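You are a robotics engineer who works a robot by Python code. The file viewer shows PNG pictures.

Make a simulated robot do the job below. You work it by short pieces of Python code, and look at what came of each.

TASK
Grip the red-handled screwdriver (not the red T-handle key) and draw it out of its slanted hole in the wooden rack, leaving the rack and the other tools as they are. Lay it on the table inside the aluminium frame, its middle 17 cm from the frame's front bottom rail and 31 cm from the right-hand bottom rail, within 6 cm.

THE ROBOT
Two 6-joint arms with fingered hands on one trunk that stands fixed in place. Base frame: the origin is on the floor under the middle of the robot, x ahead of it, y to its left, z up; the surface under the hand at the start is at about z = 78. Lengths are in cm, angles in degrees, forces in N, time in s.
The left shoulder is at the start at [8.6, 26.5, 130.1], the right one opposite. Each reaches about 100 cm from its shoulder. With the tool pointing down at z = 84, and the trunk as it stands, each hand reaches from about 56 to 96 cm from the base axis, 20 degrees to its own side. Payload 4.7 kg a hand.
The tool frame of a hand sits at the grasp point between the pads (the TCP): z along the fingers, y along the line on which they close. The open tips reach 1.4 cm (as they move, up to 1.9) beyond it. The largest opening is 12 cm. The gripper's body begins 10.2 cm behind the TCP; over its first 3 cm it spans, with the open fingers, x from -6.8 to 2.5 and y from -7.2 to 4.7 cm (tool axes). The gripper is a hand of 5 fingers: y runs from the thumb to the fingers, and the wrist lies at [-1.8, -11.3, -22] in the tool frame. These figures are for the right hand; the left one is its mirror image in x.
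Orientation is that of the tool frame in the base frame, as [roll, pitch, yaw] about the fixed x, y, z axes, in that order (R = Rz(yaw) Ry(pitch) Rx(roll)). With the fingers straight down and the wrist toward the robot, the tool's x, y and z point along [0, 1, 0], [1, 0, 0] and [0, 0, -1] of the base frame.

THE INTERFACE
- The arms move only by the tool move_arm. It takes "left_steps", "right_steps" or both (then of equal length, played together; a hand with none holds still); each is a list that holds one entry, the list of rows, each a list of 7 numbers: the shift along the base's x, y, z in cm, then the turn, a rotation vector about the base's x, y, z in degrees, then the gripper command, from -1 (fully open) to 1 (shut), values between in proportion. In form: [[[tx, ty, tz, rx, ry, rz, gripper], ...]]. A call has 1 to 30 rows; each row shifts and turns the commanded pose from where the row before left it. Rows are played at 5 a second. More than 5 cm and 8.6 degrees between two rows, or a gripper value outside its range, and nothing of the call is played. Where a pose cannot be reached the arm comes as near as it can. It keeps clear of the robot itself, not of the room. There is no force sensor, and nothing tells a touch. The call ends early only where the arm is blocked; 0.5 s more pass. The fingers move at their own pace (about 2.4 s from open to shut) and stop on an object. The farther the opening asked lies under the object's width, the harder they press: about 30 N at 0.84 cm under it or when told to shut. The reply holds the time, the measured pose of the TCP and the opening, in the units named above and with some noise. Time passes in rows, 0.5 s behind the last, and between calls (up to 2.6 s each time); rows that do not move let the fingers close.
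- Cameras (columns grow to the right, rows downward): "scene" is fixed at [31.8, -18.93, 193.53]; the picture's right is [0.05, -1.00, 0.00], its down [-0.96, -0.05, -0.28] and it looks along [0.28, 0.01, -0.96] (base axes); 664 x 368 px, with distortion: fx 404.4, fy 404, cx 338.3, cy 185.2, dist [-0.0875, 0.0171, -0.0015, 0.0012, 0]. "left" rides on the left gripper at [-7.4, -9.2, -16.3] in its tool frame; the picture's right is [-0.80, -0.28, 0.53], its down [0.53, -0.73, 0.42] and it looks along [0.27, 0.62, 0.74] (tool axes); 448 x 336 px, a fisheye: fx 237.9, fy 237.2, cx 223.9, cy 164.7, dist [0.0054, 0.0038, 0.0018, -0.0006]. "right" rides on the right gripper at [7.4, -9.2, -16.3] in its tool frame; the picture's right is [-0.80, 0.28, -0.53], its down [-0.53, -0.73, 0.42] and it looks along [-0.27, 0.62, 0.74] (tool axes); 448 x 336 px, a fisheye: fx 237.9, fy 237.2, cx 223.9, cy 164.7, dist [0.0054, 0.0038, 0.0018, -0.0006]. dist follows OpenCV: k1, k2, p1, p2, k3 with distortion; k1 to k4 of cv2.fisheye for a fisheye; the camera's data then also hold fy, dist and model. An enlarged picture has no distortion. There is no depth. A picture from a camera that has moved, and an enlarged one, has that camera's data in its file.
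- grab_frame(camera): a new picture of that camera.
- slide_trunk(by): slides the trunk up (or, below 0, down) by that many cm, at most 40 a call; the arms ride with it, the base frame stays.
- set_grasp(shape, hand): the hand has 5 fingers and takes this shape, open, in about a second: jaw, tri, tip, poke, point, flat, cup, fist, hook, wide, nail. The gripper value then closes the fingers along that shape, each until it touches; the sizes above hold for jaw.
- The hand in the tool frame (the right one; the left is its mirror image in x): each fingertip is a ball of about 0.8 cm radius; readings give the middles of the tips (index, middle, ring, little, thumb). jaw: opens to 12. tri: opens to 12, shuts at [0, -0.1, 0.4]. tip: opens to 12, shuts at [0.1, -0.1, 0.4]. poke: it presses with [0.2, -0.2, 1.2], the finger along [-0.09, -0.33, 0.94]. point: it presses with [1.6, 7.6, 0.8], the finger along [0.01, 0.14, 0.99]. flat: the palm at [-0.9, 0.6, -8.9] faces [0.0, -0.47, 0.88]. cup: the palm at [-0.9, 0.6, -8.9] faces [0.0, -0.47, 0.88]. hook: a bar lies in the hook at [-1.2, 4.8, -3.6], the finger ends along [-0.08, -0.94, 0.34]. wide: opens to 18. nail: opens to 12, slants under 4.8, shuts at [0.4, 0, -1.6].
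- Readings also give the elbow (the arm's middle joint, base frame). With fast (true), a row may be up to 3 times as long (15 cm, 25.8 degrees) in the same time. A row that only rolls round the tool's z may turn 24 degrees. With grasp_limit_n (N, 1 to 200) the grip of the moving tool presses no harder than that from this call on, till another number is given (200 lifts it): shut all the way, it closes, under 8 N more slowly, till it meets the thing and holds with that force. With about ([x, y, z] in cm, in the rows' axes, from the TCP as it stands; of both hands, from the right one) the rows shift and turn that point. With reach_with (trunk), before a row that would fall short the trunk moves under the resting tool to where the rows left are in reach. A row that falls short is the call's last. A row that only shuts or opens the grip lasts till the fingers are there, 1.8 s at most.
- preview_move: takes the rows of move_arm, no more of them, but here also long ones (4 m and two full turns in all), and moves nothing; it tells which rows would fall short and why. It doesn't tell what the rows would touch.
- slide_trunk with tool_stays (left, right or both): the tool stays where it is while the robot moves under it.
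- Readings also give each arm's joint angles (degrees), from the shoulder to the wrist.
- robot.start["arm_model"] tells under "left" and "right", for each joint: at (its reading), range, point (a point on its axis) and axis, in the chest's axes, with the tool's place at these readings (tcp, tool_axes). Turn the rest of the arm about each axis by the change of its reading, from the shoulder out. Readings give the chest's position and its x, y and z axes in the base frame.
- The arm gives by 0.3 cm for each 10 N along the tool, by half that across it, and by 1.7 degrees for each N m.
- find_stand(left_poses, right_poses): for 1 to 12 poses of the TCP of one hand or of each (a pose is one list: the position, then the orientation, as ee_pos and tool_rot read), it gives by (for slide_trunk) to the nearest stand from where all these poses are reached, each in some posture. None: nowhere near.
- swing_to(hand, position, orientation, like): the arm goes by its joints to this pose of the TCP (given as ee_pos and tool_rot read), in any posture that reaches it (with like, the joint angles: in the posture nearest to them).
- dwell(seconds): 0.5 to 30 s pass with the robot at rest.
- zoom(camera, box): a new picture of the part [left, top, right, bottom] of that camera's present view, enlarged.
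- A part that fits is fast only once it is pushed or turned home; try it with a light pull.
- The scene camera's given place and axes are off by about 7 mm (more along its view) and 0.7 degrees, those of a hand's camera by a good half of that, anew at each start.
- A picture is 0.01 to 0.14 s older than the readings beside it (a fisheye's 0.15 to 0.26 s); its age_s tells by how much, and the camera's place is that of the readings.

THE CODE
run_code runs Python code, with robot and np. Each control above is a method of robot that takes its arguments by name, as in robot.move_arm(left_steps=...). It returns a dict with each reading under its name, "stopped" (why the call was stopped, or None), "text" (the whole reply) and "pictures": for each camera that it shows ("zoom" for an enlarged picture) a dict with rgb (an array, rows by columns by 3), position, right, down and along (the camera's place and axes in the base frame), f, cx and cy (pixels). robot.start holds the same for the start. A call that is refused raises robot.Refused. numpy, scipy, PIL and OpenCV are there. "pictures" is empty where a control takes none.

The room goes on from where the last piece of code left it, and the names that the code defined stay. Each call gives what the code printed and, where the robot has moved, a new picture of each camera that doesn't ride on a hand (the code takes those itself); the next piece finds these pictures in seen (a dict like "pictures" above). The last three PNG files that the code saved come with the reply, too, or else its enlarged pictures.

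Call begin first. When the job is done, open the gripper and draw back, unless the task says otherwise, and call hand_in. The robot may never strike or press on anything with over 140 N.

Request:
begin()

```text
The code runs in /workdir/runs/start0.
time: 0.0
left_ee_pos: [72.96, 26.47, 107.54]
left_tool_rot: [-179.9, 0.0, 90.0]
left_gripper_width: 11.94
left_shape: jaw
left_fingertips: [[-0.68, 6.78, 0.33], [1.25, 6.78, 0.47], [3.37, 6.89, -0.02], [5.12, 6.66, -2.3], [0.0, -6.9, 0.33]]
left_joint angles: [46.2, 19.9, 0.0, 103.1, 17.5, -110.1, 16.4]
left_elbow: [41.88, 36.7, 105.01]
right_ee_pos: [48.69, -51.57, 107.73]
right_tool_rot: [-179.8, -0.2, 90.0]
right_gripper_width: 11.96
right_shape: jaw
right_fingertips: [[0.67, 6.77, 0.42], [-1.32, 6.79, 0.5], [-3.32, 6.9, 0.01], [-5.1, 6.75, -2.22], [0.05, -6.9, 0.32]]
right_joint angles: [-11.1, 104.0, 0.0, 127.1, 66.1, -44.9, 50.0]
right_elbow: [9.59, -68.27, 139.15]
trunk travel left (down, up): [-77.1, 16.9]
chest position: [0.5, -0.18, 129.42]
chest axes: [[1.0, -0.0002, -0.0037], [0.0002, 1.0, 0.0014], [0.0037, -0.0014, 1.0]]
at 0 s; pictures: scene
```

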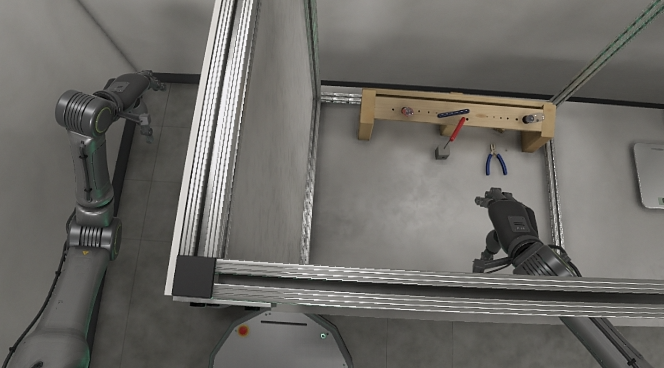

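```python
from PIL import Image
import json
print({k:(v if k not in('pictures','arm_model','text') else '...') for k,v in robot.start.items()})
print(robot.start['arm_model'])
def save(p,name,scale=1):
    im=Image.fromarray(p['rgb'])
    if scale!=1: im=im.resize((int(im.width*scale),int(im.height*scale)),Image.LANCZOS)
    im.save(name)
z=robot.zoom(camera='scene',box=[340,70,580,200])
print({k:v for k,v in z['pictures']['zoom'].items() if k!='rgb'}, z['pictures']['zoom']['rgb'].shape)
save(z['pictures']['zoom'],'z.png')
r=robot.grab_frame(camera='right')
print({k:v for k,v in r['pictures']['right'].items() if k!='rgb'})
save(r['pictures']['right'],'r.png',2)
s=robot.grab_frame(camera='scene')
print({k:v for k,v in s['pictures']['scene'].items() if k!='rgb'})
save(s['pictures']['scene'],'s.png',2)
```

```text
{'stopped': None, 'text': '...', 'time': 0.0, 'left_ee_pos': [72.96, 26.47, 107.54], 'left_tool_rot': [-179.9, 0.0, 90.0], 'left_gripper_width': 11.94, 'left_shape': 'jaw', 'left_fingertips': [[-0.68, 6.78, 0.33], [1.25, 6.78, 0.47], [3.37, 6.89, -0.02], [5.12, 6.66, -2.3], [0.0, -6.9, 0.33]], 'left_joint angles': [46.2, 19.9, 0.0, 103.1, 17.5, -110.1, 16.4], 'left_elbow': [41.88, 36.7, 105.01], 'right_ee_pos': [48.69, -51.57, 107.73], 'right_tool_rot': [-179.8, -0.2, 90.0], 'right_gripper_width': 11.96, 'right_shape': 'jaw', 'right_fingertips': [[0.67, 6.77, 0.42], [-1.32, 6.79, 0.5], [-3.32, 6.9, 0.01], [-5.1, 6.75, -2.22], [0.05, -6.9, 0.32]], 'right_joint angles': [-11.1, 104.0, 0.0, 127.1, 66.1, -44.9, 50.0], 'right_elbow': [9.59, -68.27, 139.15], 'trunk travel left (down, up)': [-77.1, 16.9], 'chest position': [0.5, -0.18, 129.42], 'chest axes': [[1.0, -0.0002, -0.0037], [0.0002, 1.0, 0.0014], [0.0037, -0.0014, 1.0]], 'pictures': '...', 'arm_model': '...'}
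{'left': {'at': [46.24, 19.94, 0.0, 103.09, 17.45, -110.13, 16.41], 'range': [[-66.0, 170.0], [-23.0, 147.0], [0.0, 0.0], [2.0, 144.0], [-164.0, 164.0], [-115.0, 115.0], [-172.0, 172.0]], 'point': [[6.53, 19.31, 0.03], [8.14, 26.66, 0.68], [17.41, 29.85, -7.56], [41.27, 36.61, -24.55], [49.35, 34.49, -17.51], [60.6, 28.65, 0.69], [63.94, 28.64, -3.68]], 'axis': [[0.0011, -0.9558, -0.2942], [0.6891, -0.2125, 0.6929], [0.0, 0.0, 0.0], [0.0358, -0.9449, -0.3254], [-0.5072, 0.2634, -0.8206], [-0.2241, -0.9597, -0.1695], [-0.6068, 0.0013, 0.7948]], 'slides': [False, False, False, False, False, False, False], 'tcp': [72.08, 26.83, -21.27], 'tool_axes': [[-0.0004, 1.0, -0.002], [1.0, 0.0004, 0.0063], [0.0063, -0.002, -1.0]]}, 'right': {'at': [-11.06, 103.96, 0.0, 127.14, 66.08, -44.85, 50.0], 'range': [[-66.0, 170.0], [-23.0, 147.0], [0.0, 0.0], [2.0, 144.0], [-164.0, 164.0], [-115.0, 115.0], [-172.0, 172.0]], 'point': [[6.53, -18.94, 0.08], [6.1, -26.49, 0.13], [5.95, -38.91, 3.25], [8.78, -68.08, 9.95], [18.91, -65.06, 7.2], [36.42, -53.08, 0.77], [39.76, -53.09, -3.61]], 'axis': [[-0.0011, -0.9549, 0.2969], [-0.9821, 0.057, 0.1796], [0.0, 0.0, 0.0], [0.188, 0.2371, 0.9531], [0.79, 0.5401, -0.2902], [0.6097, -0.642, 0.4649], [0.6057, -0.0009, -0.7957]], 'slides': [False, False, False, False, False, False, False], 'tcp': [47.87, -51.32, -21.21], 'tool_axes': [[-0.0003, 1.0, -0.0013], [1.0, 0.0003, 0.0049], [0.0049, -0.0013, -1.0]]}}
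{'position': array([ 31.8 , -18.93, 193.53]), 'right': array([ 0.0495, -0.9988,  0.    ]), 'down': array([-0.9591, -0.0476, -0.2791]), 'along': array([ 0.2788,  0.0138, -0.9603]), 'f': 1080.3, 'cx': -4.6, 'cy': 323.5, 'age_s': 0.103} (370, 664, 3)
{'position': array([ 39.52, -44.25, 124.  ]), 'right': array([ 0.281, -0.804,  0.524]), 'down': array([-0.7328, -0.5323, -0.4239]), 'along': array([ 0.6197, -0.2649, -0.7388]), 'f': 237.9, 'cx': 223.9, 'cy': 164.7, 'fy': 237.2, 'dist': array([ 0.0054,  0.0038,  0.0018, -0.0006]), 'model': 'fisheye', 'age_s': 0.191}
{'position': array([ 31.8 , -18.93, 193.53]), 'right': array([ 0.0495, -0.9988,  0.    ]), 'down': array([-0.9591, -0.0476, -0.2791]), 'along': array([ 0.2788,  0.0138, -0.9603]), 'f': 404.4, 'cx': 338.3, 'cy': 185.2, 'fy': 404.0, 'dist': array([-0.0875,  0.0171, -0.0015,  0.0012,  0.    ]), 'model': 'radial', 'age_s': 0.103}
at 0 s; pictures: z.png, r.png, s.png
```

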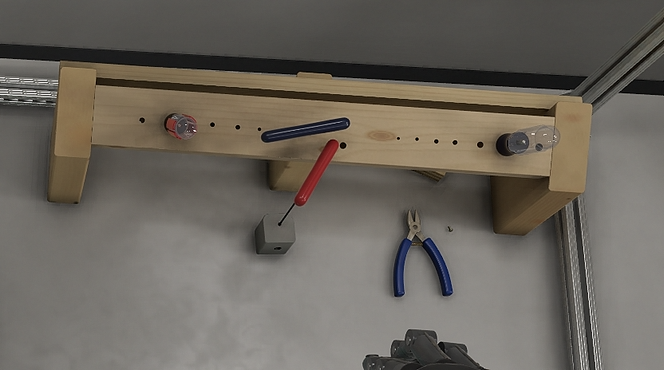

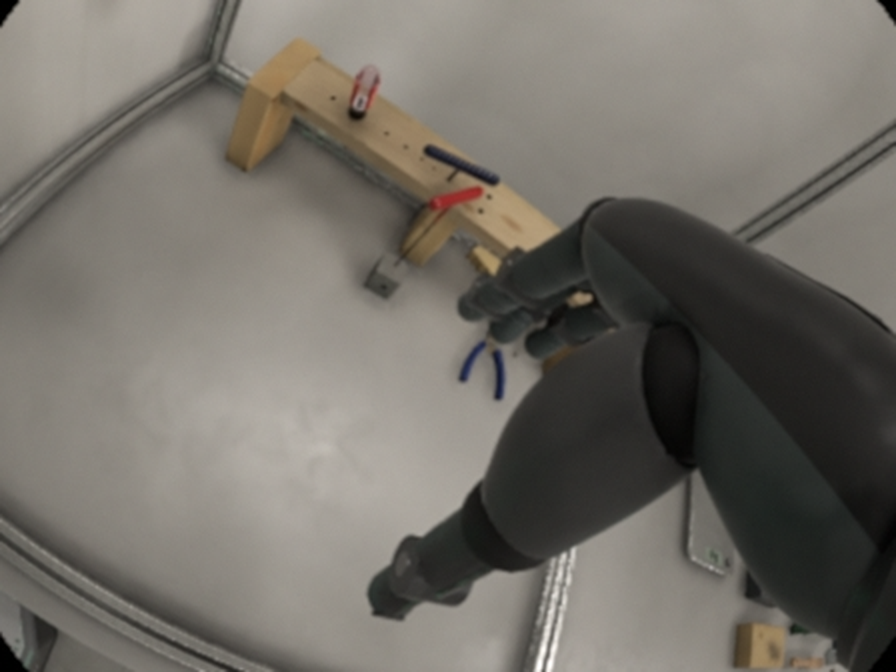

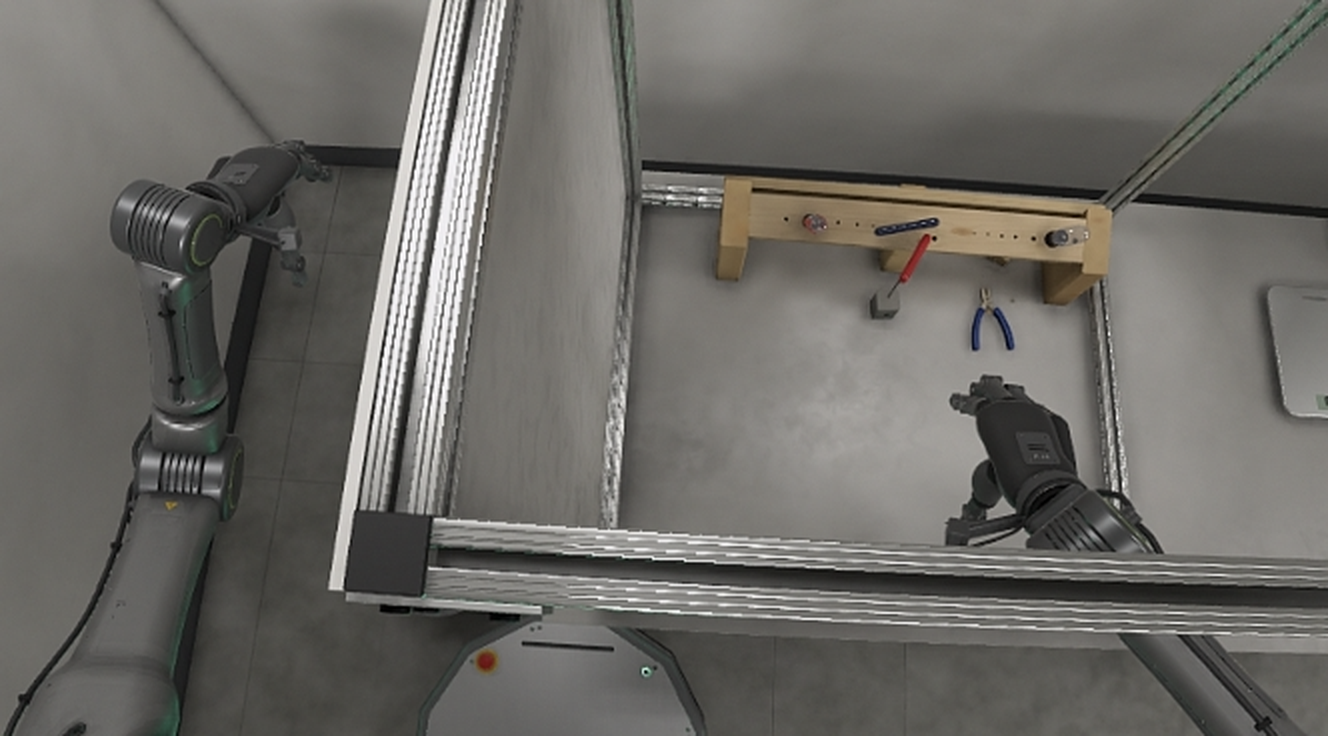

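```python
import cv2
from scipy.spatial.transform import Rotation as Rot
def ray(p,u,v):
    f=p['f']; fy=p.get('fy',f)
    m=p.get('model')
    K=np.array([[f,0,p['cx']],[0,fy,p['cy']],[0,0,1.]])
    pt=np.array([[[u,v]]],float)
    if m=='fisheye':
        x,y=cv2.fisheye.undistortPoints(pt,K,np.array(p['dist'],float))[0,0]
    elif m=='radial':
        x,y=cv2.undistortPoints(pt,K,np.array(p['dist'],float))[0,0]
    else:
        x,y=(u-p['cx'])/f,(v-p['cy'])/fy
    d=x*np.array(p['right'])+y*np.array(p['down'])+np.array(p['along'])
    return np.array(p['position'],float),d/np.linalg.norm(d)
def proj(p,X):
    X=np.atleast_2d(np.array(X,float))-p['position']
    c=np.stack([X@p['right'],X@p['down'],X@p['along']],1)
    f=p['f']; fy=p.get('fy',f); m=p.get('model')
    if m=='fisheye':
        r=np.hypot(c[:,0],c[:,1]); th=np.arctan2(r,c[:,2]); k=p['dist']
        td=th*(1+k[0]*th**2+k[1]*th**4+k[2]*th**6+k[3]*th**8)
        x=td*c[:,0]/r; y=td*c[:,1]/r
    else:
        x=c[:,0]/c[:,2]; y=c[:,1]/c[:,2]
        if m=='radial':
            k1,k2,p1,p2,k3=p['dist']; r2=x*x+y*y; s=1+k1*r2+k2*r2**2+k3*r2**3
            x,y=x*s+2*p1*x*y+p2*(r2+2*x*x), y*s+p1*(r2+2*y*y)+2*p2*x*y
    return np.stack([f*x+p['cx'],fy*y+p['cy']],1)
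def onz(p,u,v,z):
    o,d=ray(p,u,v); return o+d*(z-o[2])/d[2]
def tri(*obs):
    A=np.zeros((3,3));b=np.zeros(3);rs=[]
    for p,u,v in obs:
        o,d=ray(p,u,v);M=np.eye(3)-np.outer(d,d);A+=M;b+=M@o;rs.append((o,M))
    X=np.linalg.solve(A,b)
    return X.round(2),[round(float(np.linalg.norm(M@(X-o))),2) for o,M in rs]
np.set_printoptions(precision=2,suppress=True)
S0=s['pictures']['scene'];R0=r['pictures']['right'];Z0=z['pictures']['zoom']
print('scr tip',tri((Z0,187,129),(R0,370/2,70/2)))
print('scr base',tri((Z0,174,124),(R0,357/2,113/2)))
print('block',tri((Z0,277,248),(R0,383/2,285/2)))
print('plier',tri((Z0,398,295),(R0,463/2,380/2)),tri((Z0,449,294),(R0,499/2,398/2)))
print('redT',tri((Z0,299,203),(R0,432/2,205/2)),tri((Z0,334,143),(R0,481/2,191/2)))
print('blueT',tri((Z0,263,137),(R0,426/2,150/2)),tri((Z0,349,123),(R0,498/2,181/2)))
print('hole1',tri((Z0,142,120),(R0,333/2,98/2)))
print('hole',tri((Z0,212,124),(R0,387/2,133/2)),tri((Z0,238,127),(R0,406/2,147/2)))
Z1=robot.zoom(camera='scene',box=[380,90,440,130])['pictures']['zoom'];save(Z1,'z1.png')
Z2=robot.zoom(camera='right',box=[140,15,230,85])['pictures']['zoom'];save(Z2,'z2.png',2)
L0=robot.grab_frame(camera='left')['pictures']['left'];save(L0,'l.png',2)
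```

```text
scr tip (array([ 78.88, -35.38, 101.32]), [0.83, 0.83])
scr base (array([ 83.57, -35.5 ,  93.13]), [0.9, 0.9])
block (array([ 74.98, -49.  ,  81.31]), [1.06, 1.06])
plier (array([ 69.27, -61.79,  82.49]), [1.19, 1.19]) (array([ 69.08, -66.5 ,  83.75]), [0.98, 0.98])
redT (array([ 74.02, -47.39,  96.07]), [1.0, 1.0]) (array([ 80.3 , -50.98,  96.45]), [1.05, 1.05])
blueT (array([ 80.99, -44.02,  96.01]), [0.99, 0.99]) (array([ 81.78, -51.95,  97.82]), [0.92, 0.92])
hole1 (array([ 84.08, -32.18,  92.71]), [0.83, 0.83])
hole (array([ 83.78, -39.49,  93.01]), [0.95, 0.95]) (array([ 83.45, -42.13,  93.16]), [0.95, 0.95])
at 0 s; pictures: z1.png, z2.png, l.png
```

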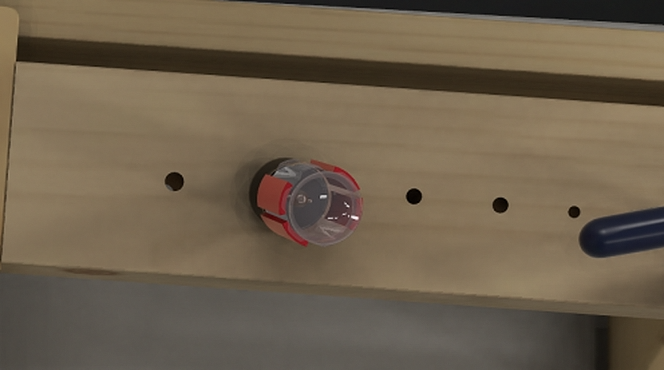

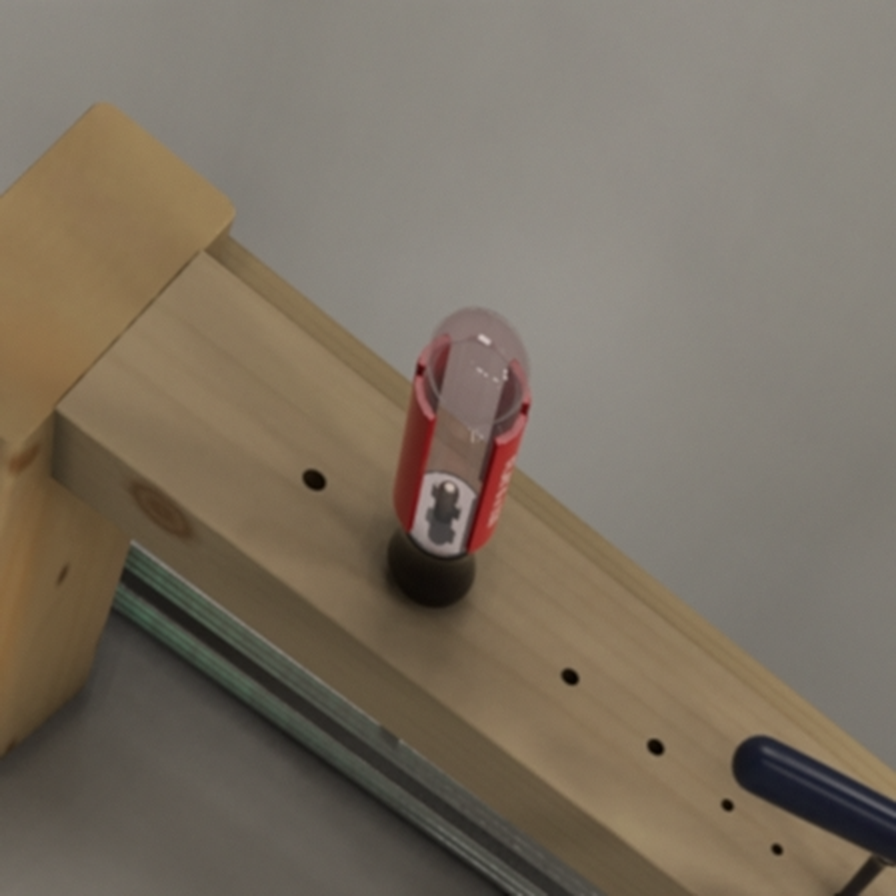

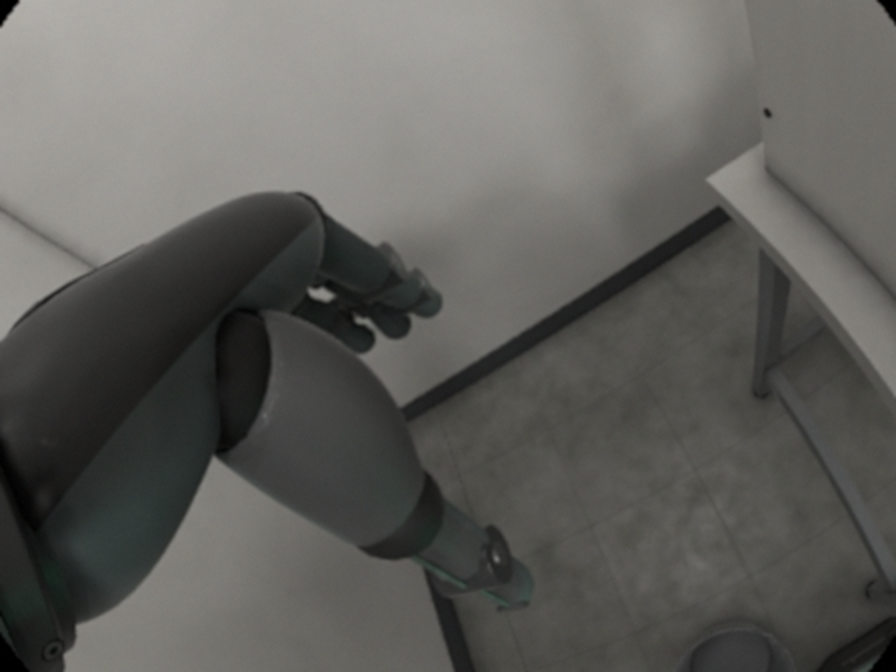

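```python
for n,(u,v) in dict(fl1=(0,525),fl2=(100,605),fl3=(260,670),left1=(0,235),left2=(100,140),corner=(213,70),right1=(545,660),right2=(565,560)).items():
    print(n,onz(R0,u/2,v/2,78),onz(R0,u/2,v/2,80.5))
for n,(u,v) in dict(left1=(610,520),left2=(630,300),corner=(640,200),back=(700,195),r1=(1098,290),r2=(1118,490),post=(1115,205),post2=(1320,10),topcorner=(390,550),toprail=(1300,595),toprail_in=(1300,562),toprail_in2=(440,518),toprail_out=(1300,632),lt=(480,10),tab=(335,590),tab2=(1300,655),tab3=(760,630)).items():
    o,d=ray(S0,u/2,v/2)
    print(n,[onz(S0,u/2,v/2,zz) for zz in (78,80.5,140,150,160)])
Z=robot.zoom(camera='scene',box=[150,230,400,368])['pictures']['zoom'];save(Z,'z1.png',2)
Z=robot.zoom(camera='scene',box=[440,170,664,368])['pictures']['zoom'];save(Z,'z2.png',2)
Z=robot.zoom(camera='right',box=[0,200,180,336])['pictures']['zoom'];save(Z,'z3.png',2)
```

```text
fl1 [ 32.55 -29.35  78.  ] [ 32.93 -30.16  80.5 ]
fl2 [ 31.66 -40.54  78.  ] [ 32.09 -40.74  80.5 ]
fl3 [ 32.79 -55.71  78.  ] [ 33.16 -55.08  80.5 ]
left1 [54.86 -9.92 78.  ] [ 54.03 -11.79  80.5 ]
left2 [72.66 -8.95 78.  ] [ 70.86 -10.87  80.5 ]
corner [95.58 -9.87 78.  ] [ 92.53 -11.74  80.5 ]
right1 [ 42.78 -87.77  78.  ] [ 42.61 -85.4   80.5 ]
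right2 [ 56.33 -87.32  78.  ] [ 55.42 -84.98  80.5 ]
left1 [array([42.79, -8.93, 78.  ]), array([42.55, -9.15, 80.5 ]), array([ 36.89, -14.3 , 140.  ]), array([ 35.94, -15.16, 150.  ]), array([ 34.99, -16.03, 160.  ])]
left2 [array([76.18, -9.6 , 78.  ]), array([75.22, -9.81, 80.5 ]), array([ 52.36, -14.61, 140.  ]), array([ 48.52, -15.42, 150.  ]), array([ 44.68, -16.22, 160.  ])]
corner [array([ 93.26, -10.05,  78.  ]), array([ 91.93, -10.24,  80.5 ]), array([ 60.28, -14.81, 140.  ]), array([ 54.96, -15.58, 150.  ]), array([ 49.64, -16.35, 160.  ])]
back [array([ 94.62, -19.54,  78.  ]), array([ 93.26, -19.53,  80.5 ]), array([ 60.91, -19.21, 140.  ]), array([ 55.47, -19.16, 150.  ]), array([ 50.03, -19.11, 160.  ])]
r1 [array([ 81.68, -82.58,  78.  ]), array([ 80.6, -81.2,  80.5]), array([ 54.91, -48.42, 140.  ]), array([ 50.59, -42.91, 150.  ]), array([ 46.28, -37.4 , 160.  ])]
r2 [array([ 50.25, -82.64,  78.  ]), array([ 49.85, -81.26,  80.5 ]), array([ 40.35, -48.45, 140.  ]), array([ 38.75, -42.94, 150.  ]), array([ 37.16, -37.42, 160.  ])]
post [array([ 96.83, -87.1 ,  78.  ]), array([ 95.42, -85.63,  80.5 ]), array([ 61.93, -50.52, 140.  ]), array([ 56.3 , -44.62, 150.  ]), array([ 50.67, -38.72, 160.  ])]
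post2 [array([ 140.17, -132.16,   78.  ]), array([ 137.82, -129.71,   80.5 ]), array([ 82.01, -71.4 , 140.  ]), array([ 72.63, -61.59, 150.  ]), array([ 63.25, -51.79, 160.  ])]
topcorner [array([36.75, 22.07, 78.  ]), array([36.64, 21.18, 80.5 ]), array([ 34.09,   0.07, 140.  ]), array([ 33.66,  -3.48, 150.  ]), array([ 33.24,  -7.03, 160.  ])]
toprail [array([  35.77, -109.11,   78.  ]), array([  35.69, -107.16,   80.5 ]), array([ 33.64, -60.72, 140.  ]), array([ 33.3 , -52.91, 150.  ]), array([ 32.95, -45.1 , 160.  ])]
toprail_in [array([  40.51, -109.78,   78.  ]), array([  40.33, -107.81,   80.5 ]), array([ 35.84, -61.03, 140.  ]), array([ 35.08, -53.16, 150.  ]), array([ 34.33, -45.3 , 160.  ])]
toprail_in2 [array([41.7 , 15.41, 78.  ]), array([41.48, 14.67, 80.5 ]), array([ 36.39,  -3.02, 140.  ]), array([ 35.53,  -5.99, 150.  ]), array([ 34.67,  -8.96, 160.  ])]
toprail_out [array([  30.56, -108.4 ,   78.  ]), array([  30.58, -106.47,   80.5 ]), array([ 31.22, -60.39, 140.  ]), array([ 31.33, -52.64, 150.  ]), array([ 31.44, -44.9 , 160.  ])]
lt [array([129.32,  20.44,  78.  ]), array([127.21,  19.59,  80.5 ]), array([ 76.99,  -0.69, 140.  ]), array([ 68.54,  -4.1 , 150.  ]), array([ 60.1,  -7.5, 160. ])]
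tab [array([30.68, 29.26, 78.  ]), array([30.7 , 28.22, 80.5 ]), array([ 31.28,   3.4 , 140.  ]), array([ 31.38,  -0.77, 150.  ]), array([ 31.47,  -4.94, 160.  ])]
tab2 [array([  27.37, -107.98,   78.  ]), array([  27.46, -106.06,   80.5 ]), array([ 29.75, -60.19, 140.  ]), array([ 30.13, -52.48, 150.  ]), array([ 30.51, -44.78, 160.  ])]
tab3 [array([ 28.76, -30.54,  78.  ]), array([ 28.82, -30.29,  80.5 ]), array([ 30.39, -24.31, 140.  ]), array([ 30.65, -23.3 , 150.  ]), array([ 30.92, -22.3 , 160.  ])]
at 0 s; pictures: z1.png, z2.png, z3.png
```

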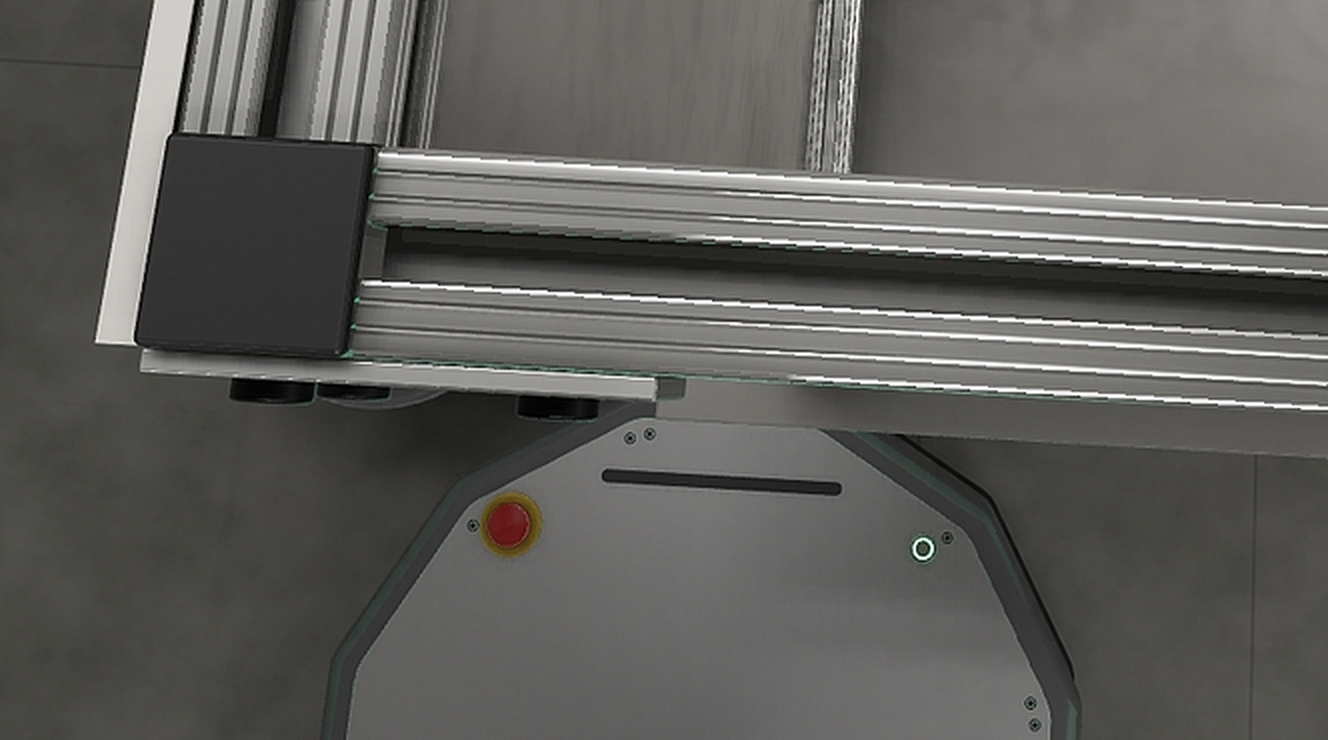

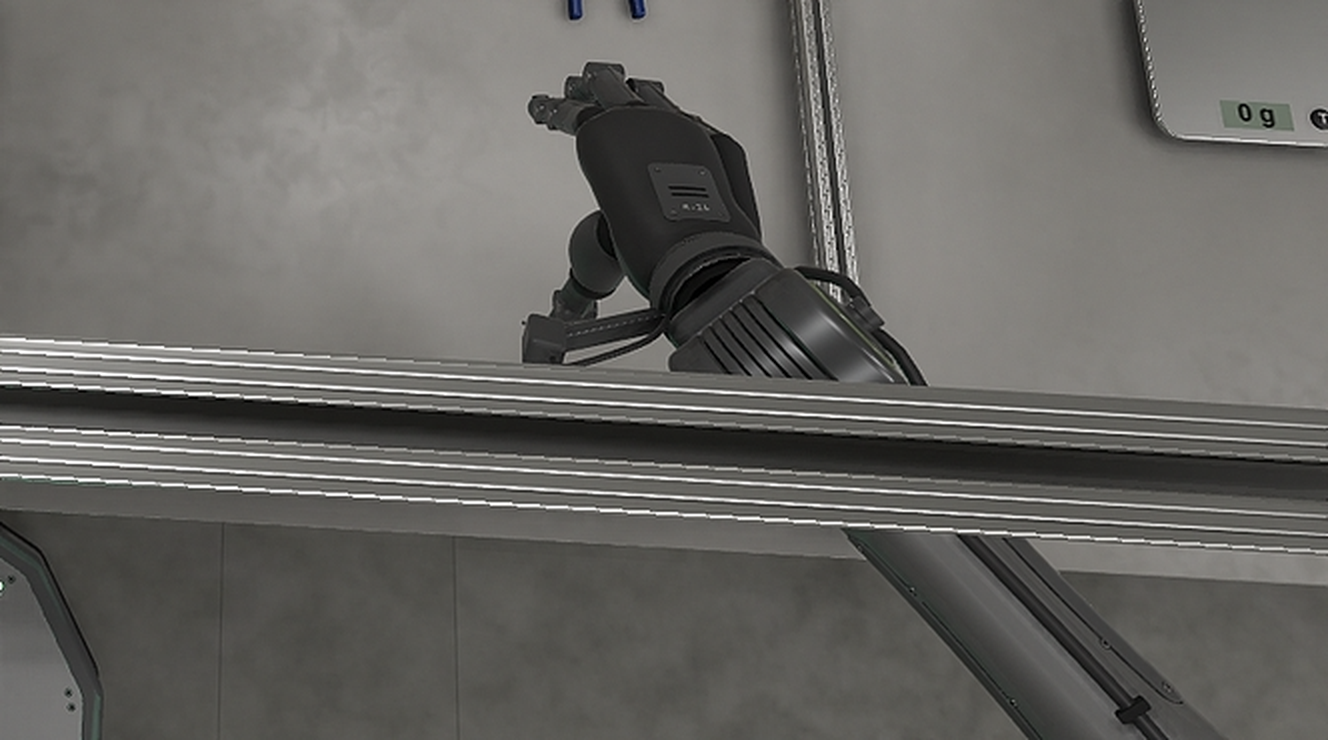

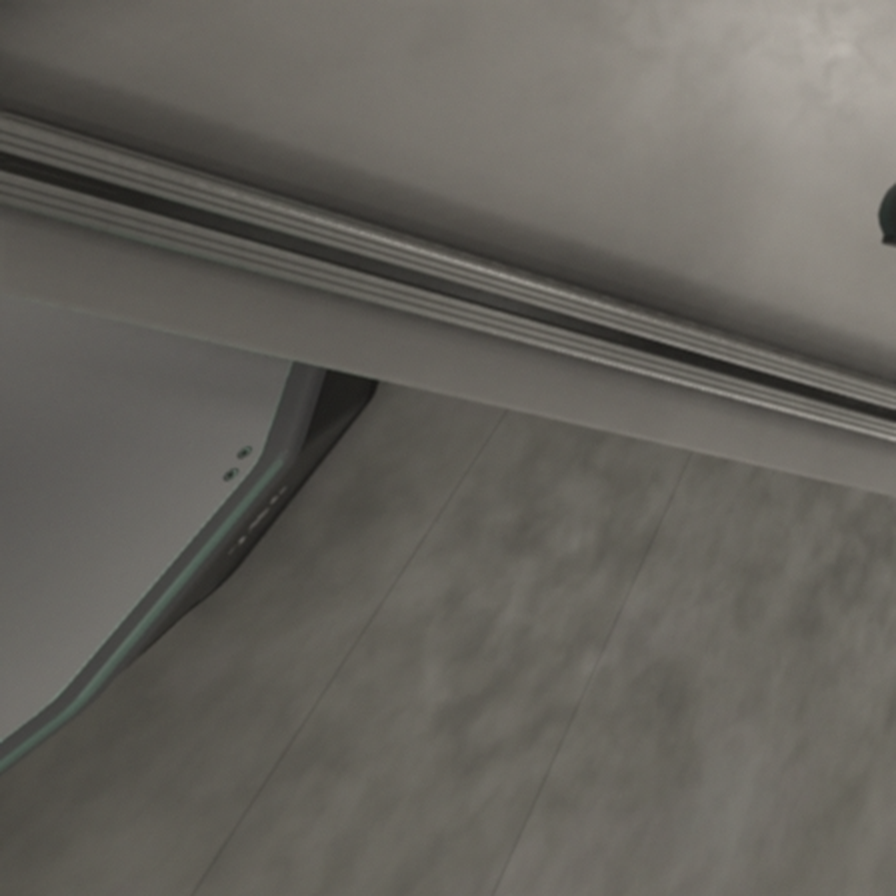

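```python
from scipy.optimize import least_squares
AM=robot.start['arm_model']['right']
def fk(q,chest):
    R=np.eye(3);t=np.zeros(3);pts=[]
    for i in range(7):
        p=np.array(AM['point'][i]);a=np.array(AM['axis'][i])
        pts.append(R@p+t)
        if np.linalg.norm(a)<.5: continue
        Ri=Rot.from_rotvec(a/np.linalg.norm(a)*np.radians(q[i]-AM['at'][i])).as_matrix()
        t=t+R@(p-Ri@p);R=R@Ri
    return R@np.array(AM['tcp'])+t+chest,R@np.array(AM['tool_axes']).T,np.array(pts)+chest
idx=[0,1,3,4,5,6]
lo=np.array([AM['range'][i][0] for i in idx]);hi=np.array([AM['range'][i][1] for i in idx])
def ik(P,R,q0,chest):
    def f(x):
        q=np.zeros(7);q[idx]=x;p,r,_=fk(q,chest)
        return np.r_[p-P,30*Rot.from_matrix(r@R.T).as_rotvec()]
    s=least_squares(f,np.clip(np.array(q0)[idx],lo+.1,hi-.1),bounds=(lo,hi))
    q=np.zeros(7);q[idx]=s.x
    return q,np.linalg.norm(s.fun)
def RR(e): return Rot.from_euler('xyz',e,degrees=True).as_matrix()
def EE(R): return Rot.from_matrix(R).as_euler('xyz',degrees=True)
def rv(v): return Rot.from_rotvec(np.radians(np.array(v,float))).as_matrix()
chest=np.array(robot.start['chest position']);q0=robot.start['right_joint angles']
print(fk(q0,chest)[0])
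Rh=np.array([[0,0,1],[0,-1,0],[1,0,0.]]).T  # x up, y right, z ahead
a=np.array([-.5,0,.866])
def path(P0,R0_,P1,R1,q,chest,n=6,pr=True):
    w=Rot.from_matrix(R1@R0_.T).as_rotvec()
    for k in range(1,n+1):
        P=P0+(P1-P0)*k/n;R=Rot.from_rotvec(w*k/n).as_matrix()@R0_
        q,e=ik(P,R,q,chest);pts=fk(q,chest)[2]
        if pr or k==n: print('  ',P,q.round(0),round(e,2),'elb',pts[3].round(0),'wr',pts[5].round(0))
    return q
Ps=np.array(robot.start['right_ee_pos']);Rs=RR(robot.start['right_tool_rot'])
for dz in (0,10):
  for pitch,yaw in ((0,0),(0,20),(-10,0),(-10,20)):
    ch=chest+[0,0,dz]
    Rg=rv(a*yaw)@rv([0,pitch,0])@Rh
    print(dz,pitch,yaw,Rg[:,2])
    q=path(Ps,Rs,np.array([68,-36,104.]),Rg,q0,ch,pr=(pitch==0 and yaw==0))
    q=path(np.array([68,-36,104.]),Rg,np.array([80.3,-35.5,98.5]),Rg,q,ch,pr=False)
```

```text
[ 48.35 -51.56 108.19]
0 0 0 [1. 0. 0.]
   [ 51.91 -48.98 107.11] [ -7.  90.   0. 130.  49. -49.  69.] 0.0 elb [  8. -69. 129.] wr [ 36. -52. 126.]
   [ 55.13 -46.38 106.49] [ -4.  73.   0. 133.  30. -55.  85.] 0.0 elb [  8. -68. 117.] wr [ 35. -49. 121.]
   [ 58.34 -43.78 105.87] [ -1.  53.   0. 134.  12. -62.  93.] 0.0 elb [  9. -61. 104.] wr [ 36. -45. 116.]
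   [ 61.56 -41.19 105.24] [  1.  32.   0. 132.  -8. -61.  98.] 0.0 elb [ 11. -49.  93.] wr [ 37. -39. 110.]
   [ 64.78 -38.59 104.62] [  4.  13.   0. 125. -31. -53. 110.] 0.0 elb [ 13. -36.  88.] wr [ 41. -32. 106.]
   [ 68. -36. 104.] [  8.  -1.   0. 114. -58. -49. 135.] 0.0 elb [ 17. -26.  88.] wr [ 46. -25. 102.]
   [ 80.3 -35.5  98.5] [ 22.   3.   0.  85. -70. -46. 158.] 0.0 elb [ 26. -28.  91.] wr [ 58. -24.  97.]
0 0 20 [ 0.95  0.3  -0.03]
   [ 68. -36. 104.] [  4.  11.   0. 115. -38. -34. 124.] 0.0 elb [ 14. -35.  88.] wr [ 44. -32. 101.]
   [ 80.3 -35.5  98.5] [ 17.  11.   0.  87. -59. -25. 148.] 0.0 elb [ 24. -34.  90.] wr [ 56. -32.  95.]
0 -10 0 [0.98 0.   0.17]
   [ 68. -36. 104.] [  7.  -1.   0. 108. -73. -41. 157.] 0.0 elb [ 16. -26.  88.] wr [ 47. -25.  98.]
   [ 80.3 -35.5  98.5] [ 21.   3.   0.  82. -81. -43. 172.] 1.72 elb [ 26. -27.  91.] wr [ 58. -24.  95.]
0 -10 20 [0.94 0.32 0.15]
   [ 68. -36. 104.] [  3.  11.   0. 109. -59. -24. 151.] 0.0 elb [ 13. -35.  88.] wr [ 44. -33.  97.]
   [ 80.3 -35.5  98.5] [ 17.  11.   0.  84. -79. -22. 172.] 1.64 elb [ 23. -34.  90.] wr [ 56. -32.  93.]
10 0 0 [1. 0. 0.]
   [ 51.91 -48.98 107.11] [ -7.  68.   0. 126.  41. -55.  54.] 0.0 elb [  6. -66. 123.] wr [ 36. -52. 126.]
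   [ 55.13 -46.38 106.49] [ -8.  55.   0. 126.  24. -52.  69.] 0.0 elb [  5. -62. 115.] wr [ 35. -49. 121.]
   [ 58.34 -43.78 105.87] [ -7.  40.   0. 125.   5. -49.  82.] 0.0 elb [  5. -54. 107.] wr [ 36. -45. 116.]
   [ 61.56 -41.19 105.24] [ -5.  23.   0. 120. -16. -43.  97.] 0.0 elb [  7. -44. 100.] wr [ 37. -39. 110.]
   [ 64.78 -38.59 104.62] [ -2.   9.   0. 112. -43. -37. 122.] 0.0 elb [  9. -33.  97.] wr [ 41. -32. 106.]
   [ 68. -36. 104.] [  4.  -2.   0. 100. -74. -40. 157.] 0.0 elb [ 14. -25.  97.] wr [ 46. -25. 102.]
   [ 80.3 -35.5  98.5] [ 20.   2.   0.  73. -80. -42. 172.] 1.78 elb [ 25. -27. 100.] wr [ 58. -24.  99.]
10 0 20 [ 0.95  0.3  -0.03]
   [ 68. -36. 104.] [  1.   8.   0. 101. -65. -22. 151.] 0.0 elb [ 11. -33.  97.] wr [ 44. -32. 101.]
   [ 80.3 -35.5  98.5] [ 16.   9.   0.  75. -83. -22. 172.] 1.78 elb [ 23. -32. 100.] wr [ 56. -32.  97.]
10 -10 0 [0.98 0.   0.17]
   [ 68. -36. 104.] [  4.  -2.   0.  98. -85. -38. 172.] 1.95 elb [ 14. -25.  97.] wr [ 46. -25. 101.]
   [ 80.3 -35.5  98.5] [ 19.   2.   0.  77. -79. -41. 172.] 6.2 elb [ 24. -27. 100.] wr [ 57. -25. 100.]
10 -10 20 [0.94 0.32 0.15]
   [ 68. -36. 104.] [  1.   8.   0.  99. -81. -20. 172.] 2.26 elb [ 11. -33.  97.] wr [ 44. -32. 100.]
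   [ 80.3 -35.5  98.5] [ 15.   9.   0.  79. -80. -21. 172.] 6.04 elb [ 22. -33. 100.] wr [ 55. -32.  99.]
at 0 s; pictures: none, as the robot has not moved
```

```python
st=dict(robot.start); G=[-1.0]
def cur():
    return np.array(st['right_ee_pos'],float),RR(st['right_tool_rot'])
def show():
    print('t',st['time'],'pos',st['right_ee_pos'],'rot',st['right_tool_rot'],'w',st['right_gripper_width'],'q',st['right_joint angles'],'elb',st['right_elbow'],'chest',st['chest position'],'stopped',st['stopped'])
def mkrows(P,R,g,step=2.5,astep=5,P0=None,R0_=None):
    p,r=cur()
    if P0 is not None: p=P0
    if R0_ is not None: r=R0_
    d=np.array(P,float)-p;w=np.degrees(Rot.from_matrix(R@r.T).as_rotvec())
    n=int(max(1,np.ceil(np.linalg.norm(d)/step),np.ceil(np.linalg.norm(w)/astep)))
    return [[*map(float,d/n),*map(float,w/n),float(g)] for _ in range(n)]
def play(rows,**k):
    global st
    for i in range(0,len(rows),30):
        o=robot.move_arm(right_steps=[rows[i:i+30]],**k)
        st={**st,**o}
        if o['stopped']: print(o['text']);break
    show();return o
def go(P,R=None,g=None,step=2.5,astep=5,**k):
    if R is None: R=cur()[1]
    if g is not None: G[0]=g
    return play(mkrows(P,R,G[0],step,astep),**k)
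views={}
def snap(name,boxes=None,scale=2):
    global st
    o=robot.dwell(seconds=0.5); st={**st,**o}
    p=robot.grab_frame(camera='right')['pictures']['right'];views[name]=p;p['tool']=cur()
    save(p,name+'.png',scale);return p
def zoomat(cam,X,half,name,scale=2,base=None):
    p=base if base is not None else robot.grab_frame(camera=cam)['pictures'][cam]
    u,v=proj(p,X)[0];H,W=p['rgb'].shape[:2]
    u=np.clip(u,half,W-half);v=np.clip(v,half,H-half)
    z=robot.zoom(camera=cam,box=[int(u-half),int(v-half),int(u+half),int(v+half)])['pictures']['zoom']
    z['tool']=cur();views[name]=z;save(z,name+'.png',scale);return z
views['Z2']=Z2;Z2['tool']=(Ps,Rs)
Rg=rv(a*10)@Rh
w=Rot.from_matrix(Rg@Rs.T).as_rotvec()
Rm=Rot.from_rotvec(w*.4).as_matrix()@Rs
print(robot.preview_move(right_steps=[mkrows([60,-45,110],Rm,-1)])['text'])
o=go([60,-45,110],Rm);print(o['text'])
snap('v1');zoomat('right',[82,-35.5,95],50,'v1z')
```

```text
every row is in reach
right fingertips at the last pose, as now bent (base frame): [[65.6, -47.6, 112.3], [65.1, -49.2, 111.2], [64.4, -51.0, 110.6], [62.7, -53.1, 111.3], [54.2, -41.6, 107.7]]
t 2.5 pos [59.82, -45.11, 110.1] rot [158.6, -31.8, 71.3] w 11.96 q [4.5, 69.5, 0.0, 130.0, 33.1, -58.3, 83.7] elb [12.4, -66.82, 114.66] chest [0.51, -0.16, 129.42] stopped None
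time: 2.5
left_ee_pos: [72.95, 26.49, 107.56]
left_tool_rot: [-179.9, -0.1, 90.0]
left_gripper_width: 11.94
left_shape: jaw
left_fingertips: [[-0.68, 6.78, 0.33], [1.25, 6.78, 0.47], [3.37, 6.89, -0.02], [5.12, 6.66, -2.3], [0.0, -6.9, 0.33]]
left_joint angles: [46.3, 19.9, 0.0, 103.1, 17.4, -110.2, 16.3]
left_elbow: [41.75, 36.5, 105.02]
right_ee_pos: [59.82, -45.11, 110.1]
right_tool_rot: [158.6, -31.8, 71.3]
right_gripper_width: 11.96
right_shape: jaw
right_fingertips: [[0.67, 6.77, 0.42], [-1.32, 6.79, 0.5], [-3.32, 6.9, 0.01], [-5.1, 6.75, -2.22], [0.05, -6.9, 0.32]]
right_joint angles: [4.5, 69.5, 0.0, 130.0, 33.1, -58.3, 83.7]
right_elbow: [12.4, -66.82, 114.66]
right joints allow a turn about the tool's z of: [50.0, -30.0]
trunk travel left (down, up): [-77.1, 16.9]
chest position: [0.51, -0.16, 129.42]
chest axes: [[1.0, 0.0, -0.0037], [0.0, 1.0, 0.0013], [0.0037, -0.0013, 1.0]]
at 3 s; pictures: scene, v1.png, v1z.png
```

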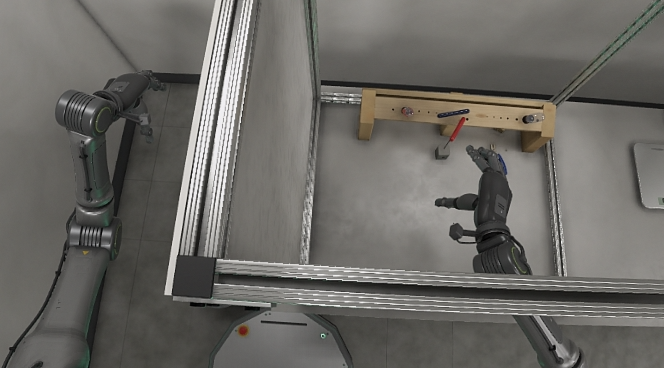

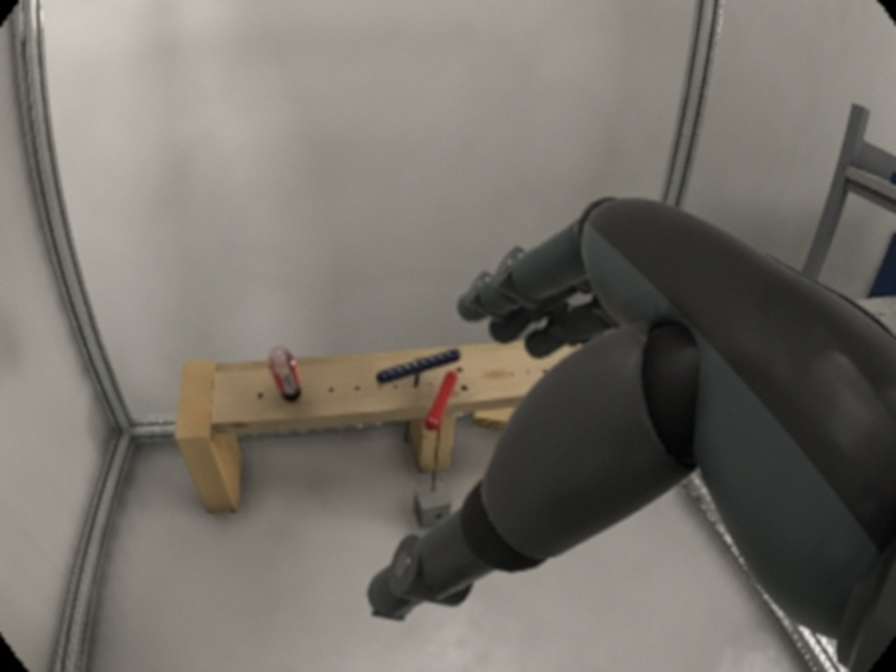

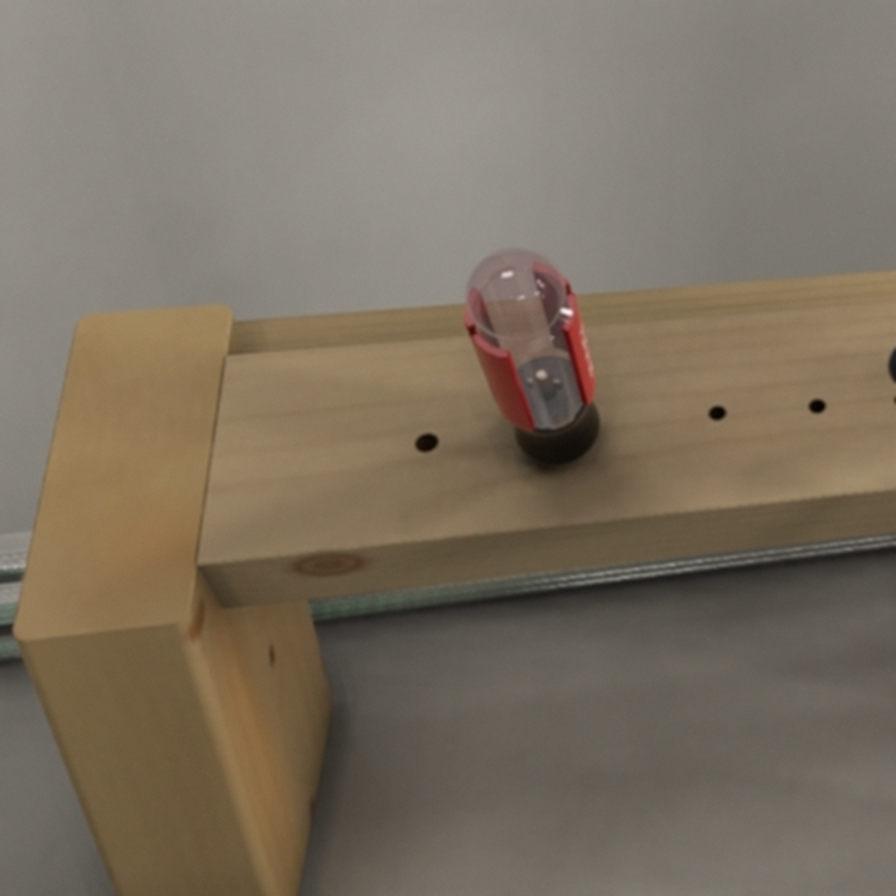

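```python
V1=views['v1z']
print('hole1',tri((Z2,314/2,480/2),(V1,427/2,442/2)))
print('hole3',tri((Z2,570/2,677/2),(V1,717/2,413/2)))
print('hole4',tri((Z2,655/2,747/2),(V1,817/2,406/2)))
print('dome',tri((Z2,478/2,362/2),(V1,517/2,300/2)))
print('cornerF',tri((Z2,56/2,411/2),(V1,198/2,567/2)),'cornerB',tri((Z2,203/2,251/2),(V1,226/2,355/2)))
P2=np.array([66,-37,106.])
print(robot.preview_move(right_steps=[mkrows(P2,Rg,-1)])['text'])
o=go(P2,Rg)
snap('v2');zoomat('right',[82,-35.5,93],60,'v2z')
```

```text
hole1 (array([ 81.1 , -33.75,  95.31]), [0.01, 0.01])
hole3 (array([ 81.3 , -40.57,  95.16]), [0.02, 0.02])
hole4 (array([ 81.24, -43.05,  95.11]), [0.02, 0.02])
dome (array([ 75.62, -36.95, 103.2 ]), [0.06, 0.06])
cornerF (array([ 78.57, -29.03,  94.45]), [0.0, 0.0]) cornerB (array([ 83.91, -29.07,  96.35]), [0.01, 0.01])
every row is in reach
right fingertips at the last pose, as now bent (base frame): [[67.2, -43.5, 107.4], [67.3, -43.7, 105.4], [66.9, -44.0, 103.4], [64.7, -44.3, 101.6], [65.1, -30.1, 105.5]]
t 7.1 pos [65.82, -36.96, 106.0] rot [97.7, -84.9, 91.0] w 11.96 q [4.4, 6.8, 0.0, 121.4, -43.3, -45.3, 125.5] elb [13.64, -31.49, 87.32] chest [0.5, -0.01, 129.46] stopped None
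at 8 s; pictures: scene, v2.png, v2z.png
```

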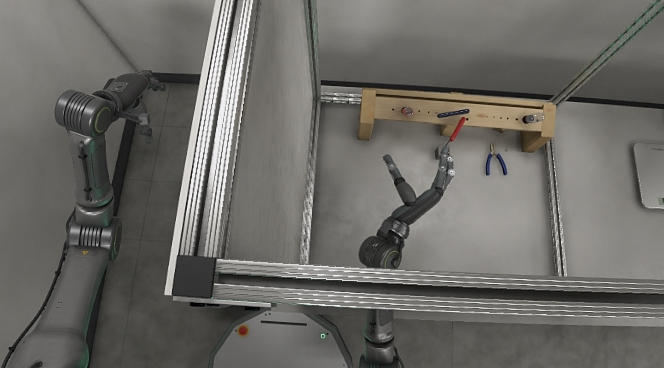

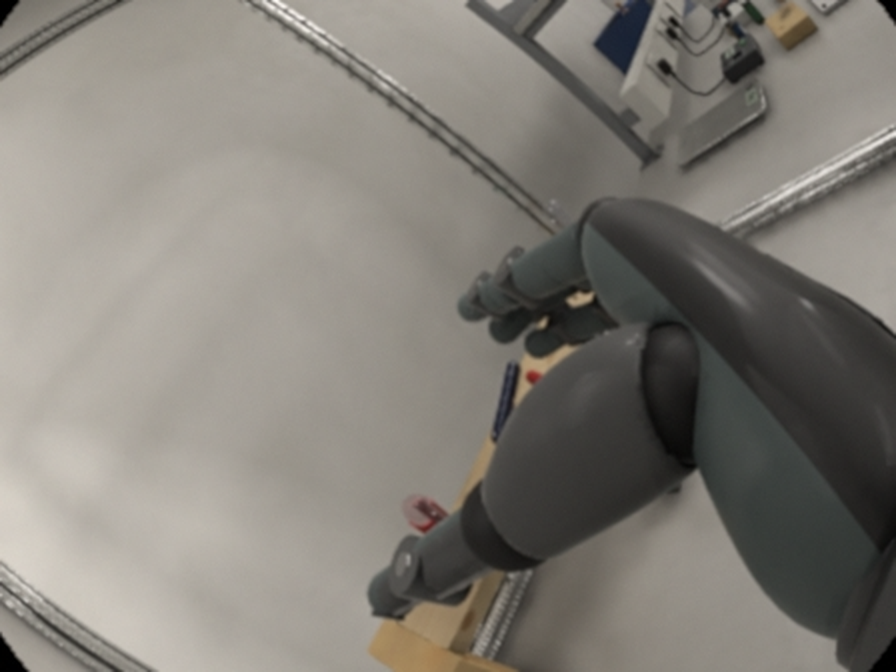

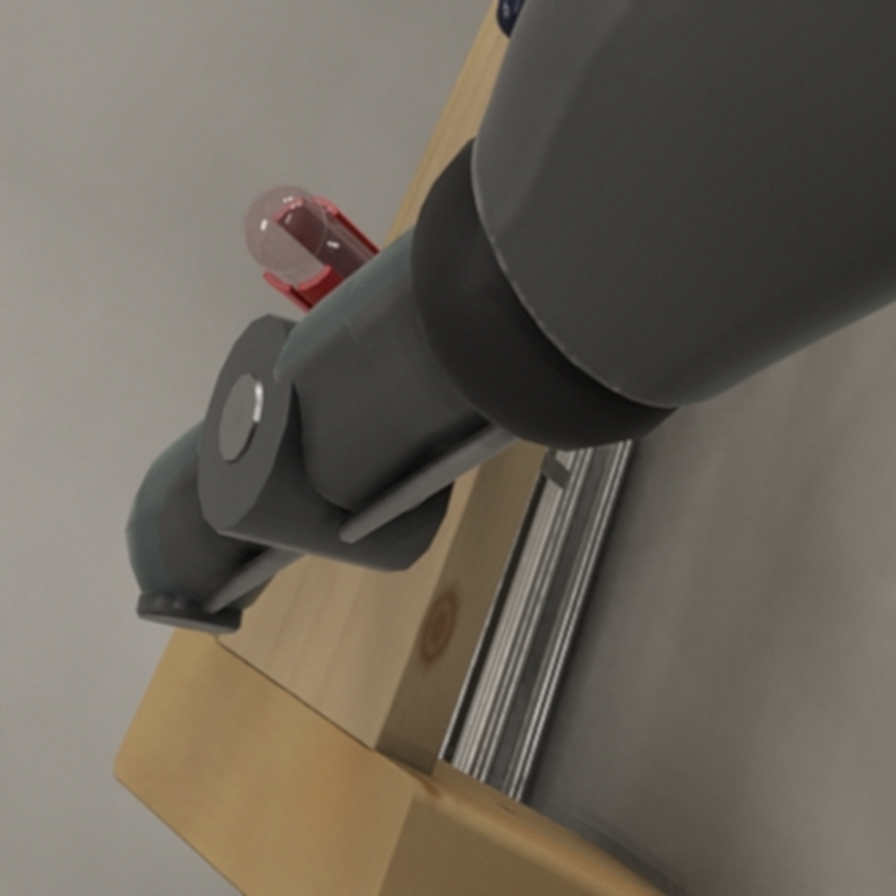

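```python
V2=views['v2z']
print('dome',tri((Z2,478/2,362/2),(V1,517/2,300/2),(V2,287/2,227/2)))
print('cornerF',tri((Z2,56/2,411/2),(V1,198/2,567/2),(V2,374/2,749/2)))
print('blade',tri((Z2,390/2,742/2),(V2,563/2,480/2)))
o=go([66,-31,101],Rg)
snap('v3');zoomat('right',[80,-37,96],60,'v3z')
```

```text
dome (array([ 79.97, -36.27, 100.2 ]), [0.5, 0.15, 0.37])
cornerF (array([ 82.07, -27.73,  91.33]), [0.41, 0.1, 0.34])
blade (array([ 89.64, -36.33,  83.22]), [0.42, 0.42])
t 9.0 pos [66.08, -31.01, 101.1] rot [92.4, -84.8, 96.1] w 11.96 q [1.8, -5.4, 0.0, 114.6, -58.1, -34.2, 131.0] elb [11.7, -22.81, 87.07] chest [0.49, 0.04, 129.46] stopped None
at 10 s; pictures: scene, v3.png, v3z.png
```

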